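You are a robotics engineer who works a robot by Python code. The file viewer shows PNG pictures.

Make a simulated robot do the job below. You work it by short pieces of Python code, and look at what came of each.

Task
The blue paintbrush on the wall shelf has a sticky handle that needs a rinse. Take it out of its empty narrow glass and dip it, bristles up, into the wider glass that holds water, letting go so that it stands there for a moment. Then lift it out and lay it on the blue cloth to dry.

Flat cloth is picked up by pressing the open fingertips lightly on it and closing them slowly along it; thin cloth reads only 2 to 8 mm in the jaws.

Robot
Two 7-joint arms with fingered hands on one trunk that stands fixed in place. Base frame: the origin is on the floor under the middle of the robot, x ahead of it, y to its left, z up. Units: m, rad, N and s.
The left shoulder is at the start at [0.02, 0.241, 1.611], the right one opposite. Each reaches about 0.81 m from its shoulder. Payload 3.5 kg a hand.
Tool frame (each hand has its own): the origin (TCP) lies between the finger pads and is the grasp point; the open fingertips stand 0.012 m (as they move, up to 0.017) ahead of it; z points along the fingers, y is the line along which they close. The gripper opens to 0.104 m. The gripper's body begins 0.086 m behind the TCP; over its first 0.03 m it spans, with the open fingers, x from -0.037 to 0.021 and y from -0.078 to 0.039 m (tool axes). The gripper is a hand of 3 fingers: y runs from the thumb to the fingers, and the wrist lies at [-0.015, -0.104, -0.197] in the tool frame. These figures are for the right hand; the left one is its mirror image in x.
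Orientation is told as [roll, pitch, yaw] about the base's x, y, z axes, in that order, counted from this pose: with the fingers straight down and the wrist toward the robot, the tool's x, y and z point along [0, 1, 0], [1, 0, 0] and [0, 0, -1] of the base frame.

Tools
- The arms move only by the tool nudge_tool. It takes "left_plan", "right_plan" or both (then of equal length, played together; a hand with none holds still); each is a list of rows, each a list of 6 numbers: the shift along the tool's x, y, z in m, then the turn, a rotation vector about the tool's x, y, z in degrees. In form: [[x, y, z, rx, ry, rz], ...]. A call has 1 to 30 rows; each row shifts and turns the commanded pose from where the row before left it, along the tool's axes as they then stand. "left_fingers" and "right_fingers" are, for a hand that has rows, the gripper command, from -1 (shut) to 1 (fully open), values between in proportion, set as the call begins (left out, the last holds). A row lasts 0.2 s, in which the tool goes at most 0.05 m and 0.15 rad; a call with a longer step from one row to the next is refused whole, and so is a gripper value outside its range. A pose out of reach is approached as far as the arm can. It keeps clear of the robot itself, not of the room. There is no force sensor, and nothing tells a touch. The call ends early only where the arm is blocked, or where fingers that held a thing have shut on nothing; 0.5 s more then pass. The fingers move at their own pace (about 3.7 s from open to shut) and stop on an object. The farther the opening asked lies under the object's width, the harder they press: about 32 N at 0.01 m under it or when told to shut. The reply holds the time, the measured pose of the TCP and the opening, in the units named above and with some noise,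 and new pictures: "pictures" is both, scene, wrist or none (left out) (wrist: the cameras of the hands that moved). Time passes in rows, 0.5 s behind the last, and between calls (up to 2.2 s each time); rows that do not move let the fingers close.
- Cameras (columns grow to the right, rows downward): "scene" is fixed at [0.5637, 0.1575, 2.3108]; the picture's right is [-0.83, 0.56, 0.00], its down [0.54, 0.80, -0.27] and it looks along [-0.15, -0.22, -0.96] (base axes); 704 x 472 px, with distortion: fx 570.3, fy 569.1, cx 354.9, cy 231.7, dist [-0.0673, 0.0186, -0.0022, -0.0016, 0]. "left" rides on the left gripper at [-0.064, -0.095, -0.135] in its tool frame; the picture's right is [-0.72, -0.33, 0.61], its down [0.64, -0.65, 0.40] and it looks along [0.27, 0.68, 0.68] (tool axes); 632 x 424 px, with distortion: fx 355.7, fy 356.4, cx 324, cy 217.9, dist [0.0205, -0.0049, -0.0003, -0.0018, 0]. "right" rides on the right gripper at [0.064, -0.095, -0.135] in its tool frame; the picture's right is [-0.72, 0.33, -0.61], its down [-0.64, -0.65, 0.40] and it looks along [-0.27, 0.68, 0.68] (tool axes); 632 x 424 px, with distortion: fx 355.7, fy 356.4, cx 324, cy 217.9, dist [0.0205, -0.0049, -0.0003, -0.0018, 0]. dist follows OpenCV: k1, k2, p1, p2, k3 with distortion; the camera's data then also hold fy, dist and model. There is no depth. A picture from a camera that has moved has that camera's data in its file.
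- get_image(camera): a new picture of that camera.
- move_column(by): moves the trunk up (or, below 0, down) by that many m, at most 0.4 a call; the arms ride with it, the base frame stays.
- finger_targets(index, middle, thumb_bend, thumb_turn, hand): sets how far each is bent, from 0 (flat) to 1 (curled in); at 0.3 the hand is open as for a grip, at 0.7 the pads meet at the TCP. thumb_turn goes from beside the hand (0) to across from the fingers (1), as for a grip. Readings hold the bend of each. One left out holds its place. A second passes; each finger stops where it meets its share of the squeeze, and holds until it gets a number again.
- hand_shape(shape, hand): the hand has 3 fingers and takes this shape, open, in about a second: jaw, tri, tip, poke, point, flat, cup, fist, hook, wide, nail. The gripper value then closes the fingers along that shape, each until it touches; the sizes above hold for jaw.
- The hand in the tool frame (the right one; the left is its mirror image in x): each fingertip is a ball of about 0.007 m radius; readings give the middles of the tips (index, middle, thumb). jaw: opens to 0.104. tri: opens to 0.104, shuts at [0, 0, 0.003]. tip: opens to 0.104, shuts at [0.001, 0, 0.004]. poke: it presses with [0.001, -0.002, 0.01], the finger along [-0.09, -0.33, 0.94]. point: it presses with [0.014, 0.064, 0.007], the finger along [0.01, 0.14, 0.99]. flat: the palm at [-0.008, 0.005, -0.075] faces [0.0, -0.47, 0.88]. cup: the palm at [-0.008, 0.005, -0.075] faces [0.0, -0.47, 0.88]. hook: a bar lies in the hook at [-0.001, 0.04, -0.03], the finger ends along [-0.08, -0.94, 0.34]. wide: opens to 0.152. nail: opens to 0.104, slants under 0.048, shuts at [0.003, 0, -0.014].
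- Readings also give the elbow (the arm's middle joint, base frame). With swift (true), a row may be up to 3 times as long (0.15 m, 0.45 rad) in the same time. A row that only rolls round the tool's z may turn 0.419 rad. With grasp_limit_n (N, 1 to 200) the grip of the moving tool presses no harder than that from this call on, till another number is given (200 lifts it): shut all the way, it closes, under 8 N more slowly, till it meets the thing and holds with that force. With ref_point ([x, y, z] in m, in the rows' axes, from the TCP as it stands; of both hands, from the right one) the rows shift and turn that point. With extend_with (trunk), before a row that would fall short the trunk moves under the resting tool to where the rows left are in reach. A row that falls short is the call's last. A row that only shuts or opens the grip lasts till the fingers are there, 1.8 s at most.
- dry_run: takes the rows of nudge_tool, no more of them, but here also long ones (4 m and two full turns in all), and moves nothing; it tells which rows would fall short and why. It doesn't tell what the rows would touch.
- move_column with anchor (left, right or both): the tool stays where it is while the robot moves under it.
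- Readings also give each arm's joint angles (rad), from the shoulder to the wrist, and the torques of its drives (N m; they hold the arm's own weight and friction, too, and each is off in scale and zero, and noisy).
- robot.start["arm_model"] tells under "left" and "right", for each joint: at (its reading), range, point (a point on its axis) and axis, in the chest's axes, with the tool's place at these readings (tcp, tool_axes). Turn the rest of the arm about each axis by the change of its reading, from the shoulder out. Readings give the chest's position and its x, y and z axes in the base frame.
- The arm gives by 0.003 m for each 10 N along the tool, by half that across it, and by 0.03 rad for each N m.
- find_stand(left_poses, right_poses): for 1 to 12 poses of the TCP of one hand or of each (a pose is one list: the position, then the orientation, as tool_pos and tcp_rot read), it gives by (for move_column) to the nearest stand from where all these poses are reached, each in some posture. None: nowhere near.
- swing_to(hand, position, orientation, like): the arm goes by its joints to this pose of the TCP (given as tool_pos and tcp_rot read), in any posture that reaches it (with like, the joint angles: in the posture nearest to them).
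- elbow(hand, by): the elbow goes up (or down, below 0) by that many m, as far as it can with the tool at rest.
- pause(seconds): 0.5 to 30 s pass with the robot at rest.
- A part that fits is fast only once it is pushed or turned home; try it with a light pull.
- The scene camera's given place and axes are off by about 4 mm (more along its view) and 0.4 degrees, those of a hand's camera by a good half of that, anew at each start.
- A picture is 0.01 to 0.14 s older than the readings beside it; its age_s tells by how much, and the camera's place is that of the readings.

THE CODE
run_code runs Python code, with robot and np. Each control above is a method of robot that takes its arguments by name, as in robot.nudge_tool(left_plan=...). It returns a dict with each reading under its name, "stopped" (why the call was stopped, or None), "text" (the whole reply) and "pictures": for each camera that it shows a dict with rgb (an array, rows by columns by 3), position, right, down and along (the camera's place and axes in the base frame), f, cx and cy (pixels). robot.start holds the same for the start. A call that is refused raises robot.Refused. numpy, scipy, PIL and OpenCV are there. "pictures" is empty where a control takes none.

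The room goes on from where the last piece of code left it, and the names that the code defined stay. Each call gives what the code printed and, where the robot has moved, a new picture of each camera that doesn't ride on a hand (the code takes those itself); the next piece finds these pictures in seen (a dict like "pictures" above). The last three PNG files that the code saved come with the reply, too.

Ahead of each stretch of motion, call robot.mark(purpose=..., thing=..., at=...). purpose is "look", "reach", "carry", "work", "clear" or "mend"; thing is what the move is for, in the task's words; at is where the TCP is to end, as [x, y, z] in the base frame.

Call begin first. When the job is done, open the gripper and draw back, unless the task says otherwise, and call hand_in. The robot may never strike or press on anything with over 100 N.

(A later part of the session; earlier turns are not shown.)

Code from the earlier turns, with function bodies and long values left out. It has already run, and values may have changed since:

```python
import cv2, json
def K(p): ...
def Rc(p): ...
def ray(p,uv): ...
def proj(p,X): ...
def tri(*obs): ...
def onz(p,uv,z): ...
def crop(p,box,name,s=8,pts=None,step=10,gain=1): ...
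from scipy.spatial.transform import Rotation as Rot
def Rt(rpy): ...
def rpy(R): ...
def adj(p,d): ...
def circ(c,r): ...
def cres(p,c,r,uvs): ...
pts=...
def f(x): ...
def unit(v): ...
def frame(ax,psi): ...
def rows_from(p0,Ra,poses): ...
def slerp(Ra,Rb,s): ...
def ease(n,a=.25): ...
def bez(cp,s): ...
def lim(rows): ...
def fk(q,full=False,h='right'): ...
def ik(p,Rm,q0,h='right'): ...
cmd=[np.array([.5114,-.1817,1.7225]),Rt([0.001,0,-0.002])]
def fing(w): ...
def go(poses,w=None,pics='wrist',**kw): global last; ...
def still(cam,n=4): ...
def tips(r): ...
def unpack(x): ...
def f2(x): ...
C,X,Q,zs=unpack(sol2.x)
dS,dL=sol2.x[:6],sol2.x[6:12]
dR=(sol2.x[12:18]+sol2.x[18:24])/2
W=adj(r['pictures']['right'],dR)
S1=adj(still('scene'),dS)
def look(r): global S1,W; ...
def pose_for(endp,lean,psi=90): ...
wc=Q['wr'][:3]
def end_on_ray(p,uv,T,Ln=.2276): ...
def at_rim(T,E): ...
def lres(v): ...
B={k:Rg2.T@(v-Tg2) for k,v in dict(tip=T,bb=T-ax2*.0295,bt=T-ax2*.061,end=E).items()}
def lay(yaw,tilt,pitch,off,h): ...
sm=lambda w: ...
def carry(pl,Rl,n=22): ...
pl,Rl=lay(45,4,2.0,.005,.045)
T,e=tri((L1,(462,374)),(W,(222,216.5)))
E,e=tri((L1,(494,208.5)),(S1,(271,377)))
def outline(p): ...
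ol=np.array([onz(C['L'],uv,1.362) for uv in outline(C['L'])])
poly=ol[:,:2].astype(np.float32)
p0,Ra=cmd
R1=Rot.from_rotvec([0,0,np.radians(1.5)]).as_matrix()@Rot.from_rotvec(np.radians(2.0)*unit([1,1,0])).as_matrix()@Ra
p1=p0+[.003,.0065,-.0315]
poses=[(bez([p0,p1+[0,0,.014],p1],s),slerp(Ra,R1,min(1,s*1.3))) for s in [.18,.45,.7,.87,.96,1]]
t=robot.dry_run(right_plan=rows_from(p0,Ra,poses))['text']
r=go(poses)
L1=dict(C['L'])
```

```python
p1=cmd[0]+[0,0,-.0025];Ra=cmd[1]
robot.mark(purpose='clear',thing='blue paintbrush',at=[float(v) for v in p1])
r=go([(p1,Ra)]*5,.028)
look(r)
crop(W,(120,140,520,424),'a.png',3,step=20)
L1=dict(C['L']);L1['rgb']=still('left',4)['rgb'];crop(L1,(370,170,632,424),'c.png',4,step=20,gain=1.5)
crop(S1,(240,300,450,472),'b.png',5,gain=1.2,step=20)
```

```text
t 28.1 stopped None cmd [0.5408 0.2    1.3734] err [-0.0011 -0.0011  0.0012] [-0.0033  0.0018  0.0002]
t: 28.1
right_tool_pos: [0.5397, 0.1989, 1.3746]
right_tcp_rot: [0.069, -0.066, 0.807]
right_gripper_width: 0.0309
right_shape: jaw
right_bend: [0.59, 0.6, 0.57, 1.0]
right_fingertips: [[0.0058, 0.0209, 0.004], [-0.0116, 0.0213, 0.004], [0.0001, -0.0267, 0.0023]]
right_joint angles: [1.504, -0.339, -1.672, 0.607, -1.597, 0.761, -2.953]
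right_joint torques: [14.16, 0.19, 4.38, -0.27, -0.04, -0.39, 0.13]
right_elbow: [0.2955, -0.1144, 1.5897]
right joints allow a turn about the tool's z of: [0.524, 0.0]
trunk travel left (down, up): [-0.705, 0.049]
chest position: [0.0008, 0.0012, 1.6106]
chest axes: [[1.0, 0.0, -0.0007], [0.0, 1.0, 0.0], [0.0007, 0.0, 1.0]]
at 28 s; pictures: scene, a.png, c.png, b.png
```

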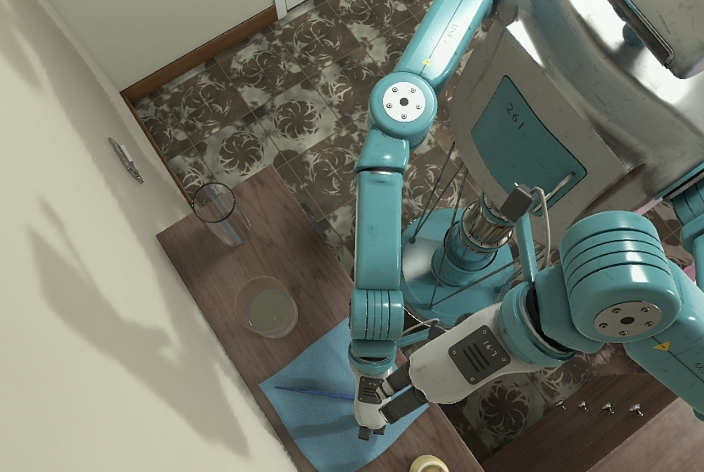

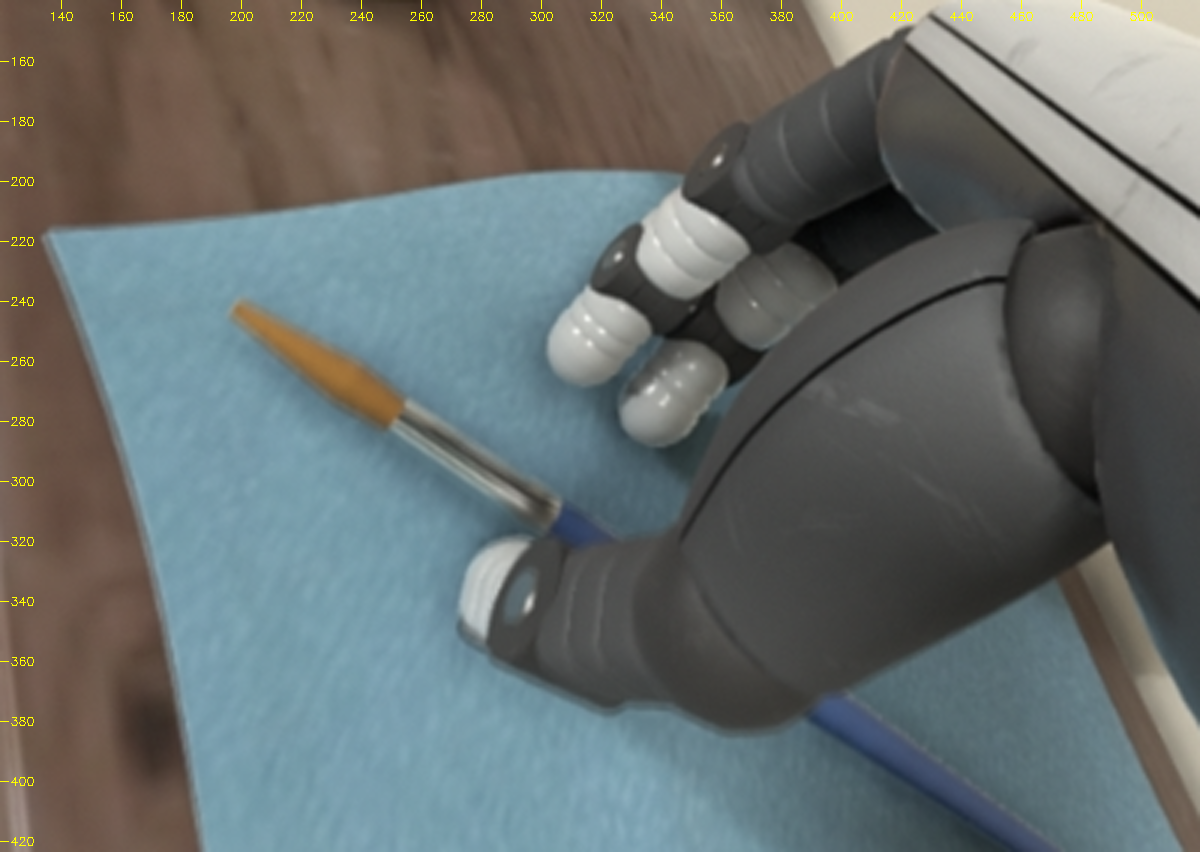

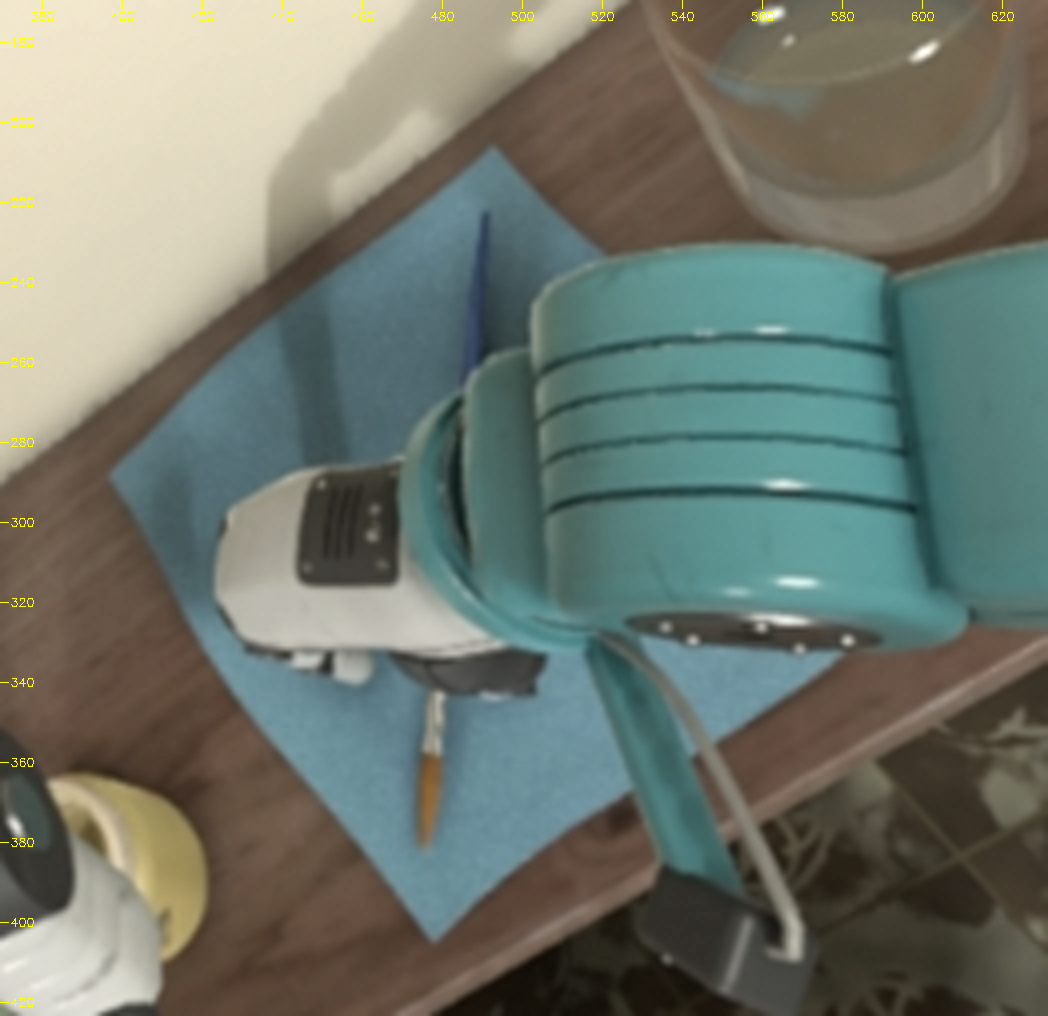

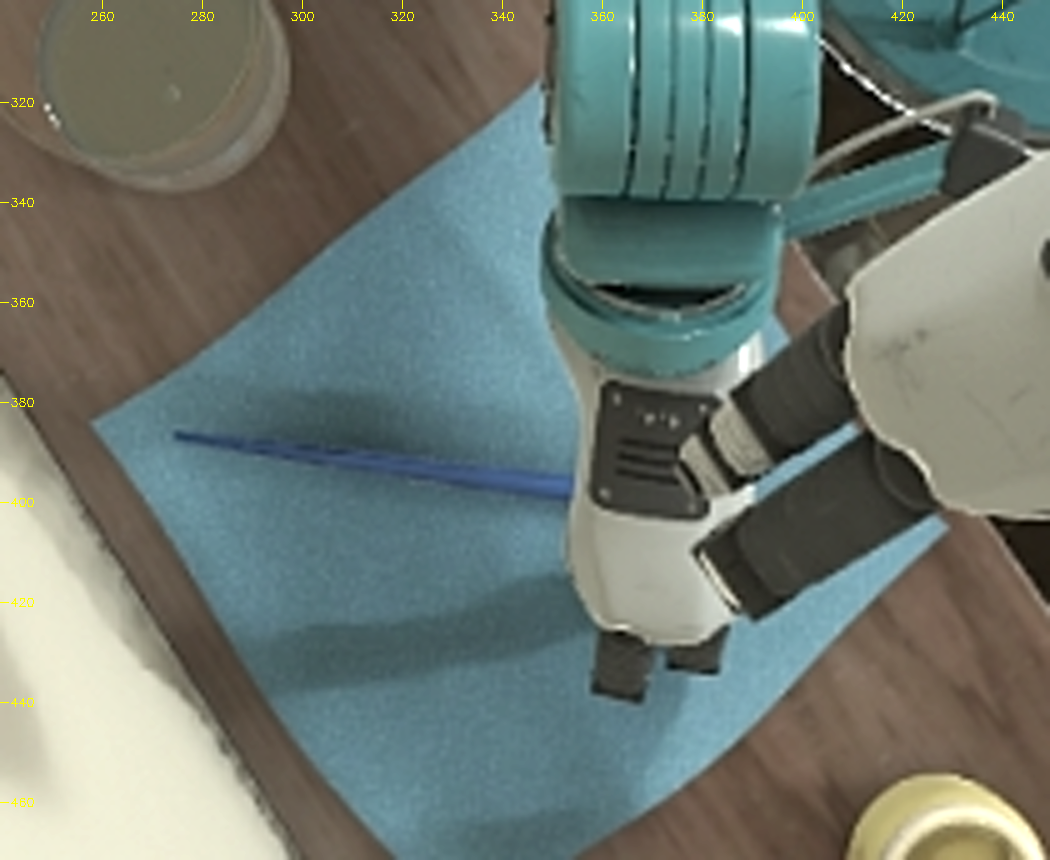

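```python
p0,Ra=cmd;p1=np.array([.47,.085,1.505])
poses=[(bez([p0,p0+[0,0,.09],p1],s),Ra) for s in [.06,.15,.28,.43,.58,.72,.85,.95,1]]
t=robot.dry_run(right_plan=rows_from(p0,Ra,poses))['text'];print(t,lim(rows_from(p0,Ra,poses)));assert t.startswith('every')
robot.mark(purpose='clear',thing='blue paintbrush',at=[float(v) for v in p1])
r=go(poses,.104)
S1=adj(still('scene',2),dS);W=adj(still('right',1),dR)
crop(W,(0,0,632,424),'a.png',2,step=50)
L1=dict(C['L']);L1['rgb']=still('left',3)['rgb'];crop(L1,(370,110,632,424),'c.png',3,step=20,gain=1.5)
crop(S1,(150,160,470,472),'b.png',3,gain=1.2,step=20,pts=np.r_[proj(S1,circ(wc,Q['wr'][3])[::30]),proj(S1,circ(Q['nr'],Q['nr'][3])[::30]),proj(S1,[X[k] for k in('c1','c2','c3')])])
```

```text
every row is in reach
right fingertips at the last pose, as now bent (base frame): [[0.48, 0.104, 1.503], [0.493, 0.093, 1.502], [0.454, 0.068, 1.501]] (np.float64(0.030704671038344882), np.float64(0.0))
t 30.7 stopped None cmd [0.47  0.085 1.505] err [-0.0008 -0.0002 -0.0008] [-0.0026 -0.0003 -0.0018]
t: 30.7
right_tool_pos: [0.4692, 0.0848, 1.5042]
right_tcp_rot: [0.068, -0.068, 0.805]
right_gripper_width: 0.0968
right_shape: jaw
right_bend: [0.31, 0.3, 0.33, 0.97]
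right_fingertips: [[0.0054, 0.0594, 0.0027], [-0.0114, 0.059, 0.0039], [-0.0004, -0.0587, 0.0014]]
right_joint angles: [1.834, 0.23, -1.639, 1.552, -1.66, 0.927, -2.498]
right_joint torques: [13.59, 0.78, 7.53, -1.18, -0.21, -0.44, 0.02]
right_elbow: [0.312, -0.2825, 1.6856]
right joints allow a turn about the tool's z of: [1.745, -0.175]
trunk travel left (down, up): [-0.705, 0.049]
chest position: [0.0008, 0.0013, 1.6106]
chest axes: [[1.0, 0.0, -0.0007], [0.0, 1.0, -0.0001], [0.0007, 0.0001, 1.0]]
at 32 s; pictures: scene, a.png, c.png, b.png
```

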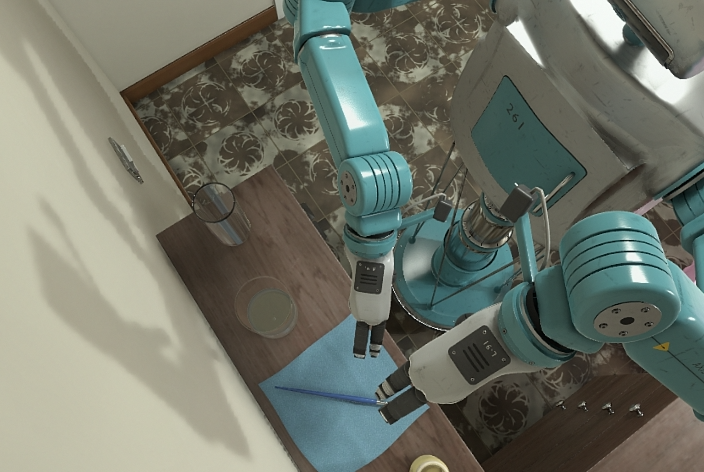

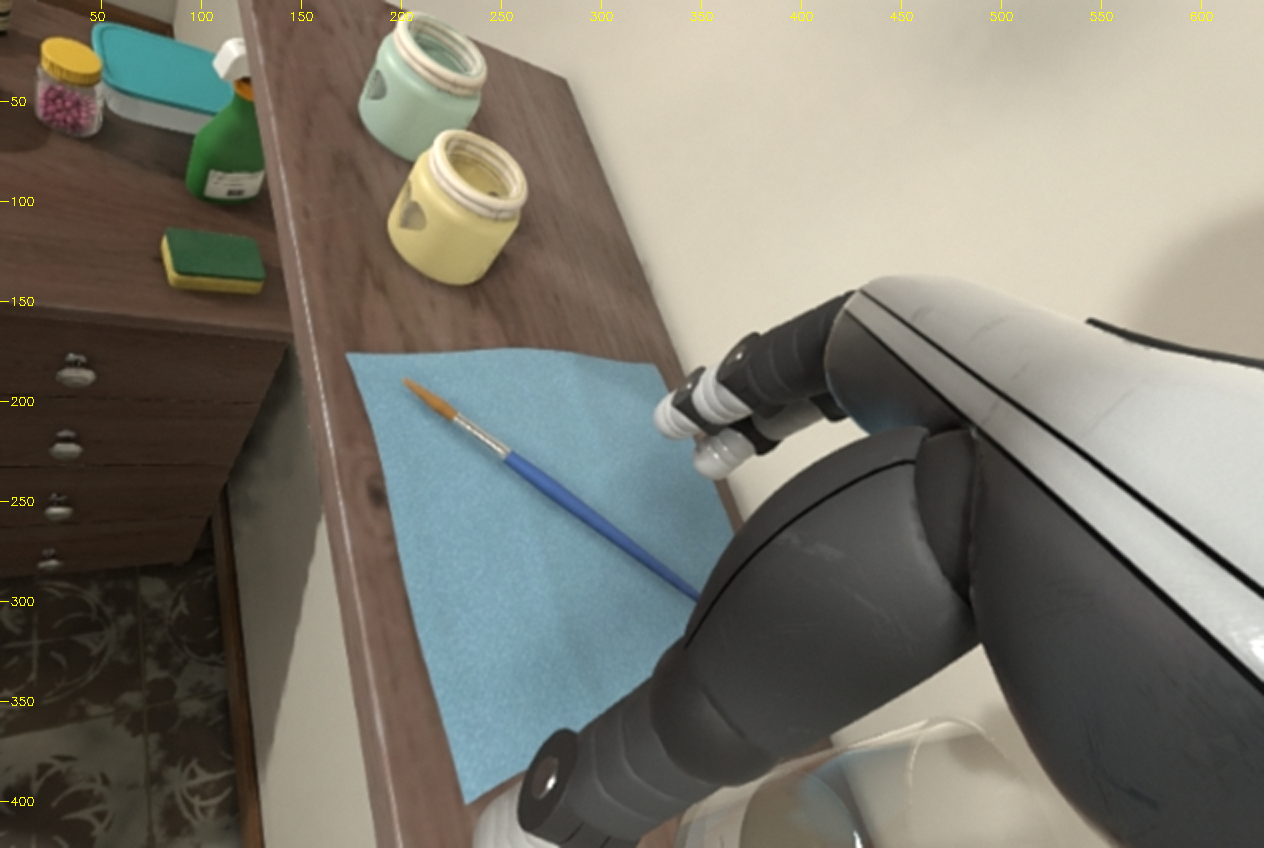

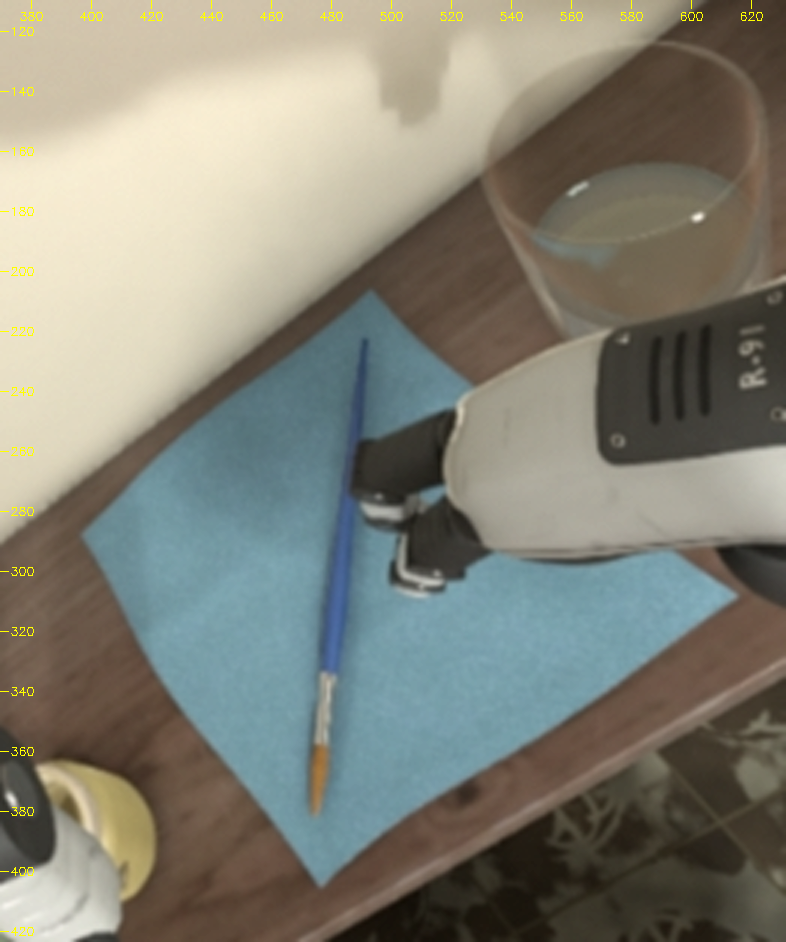

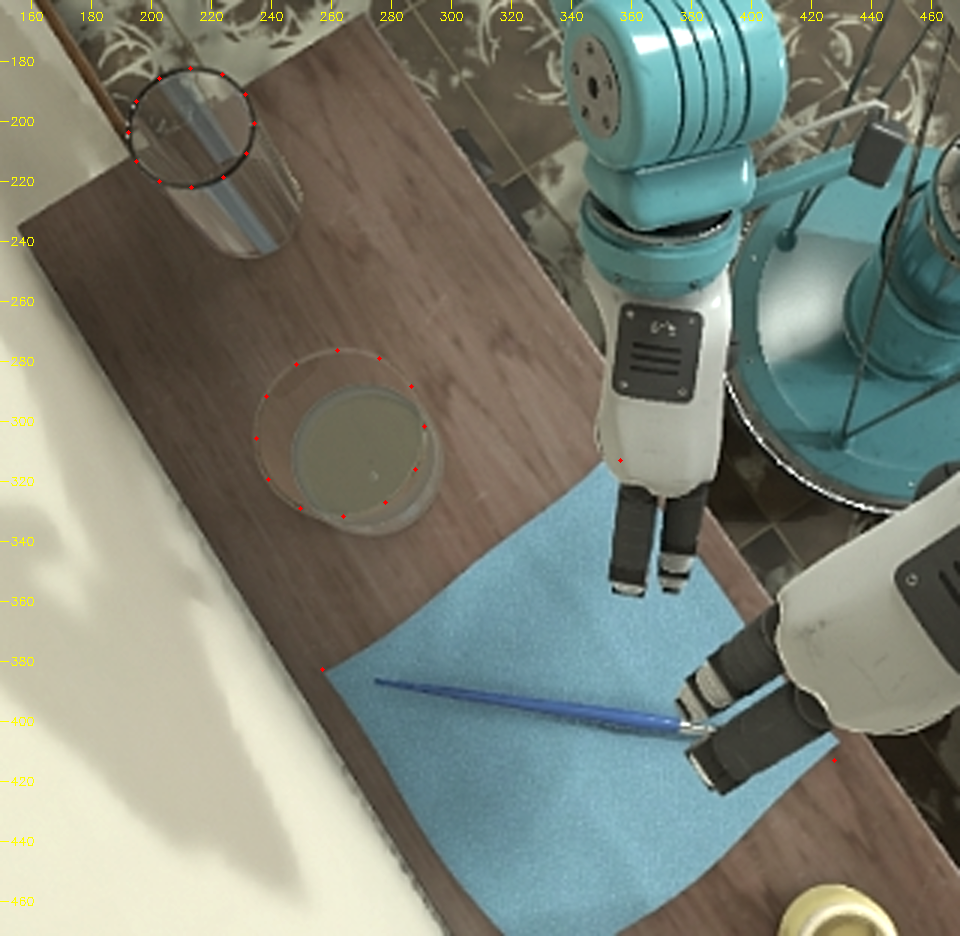

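Request:
hand_in()

```text
Handed in.
```

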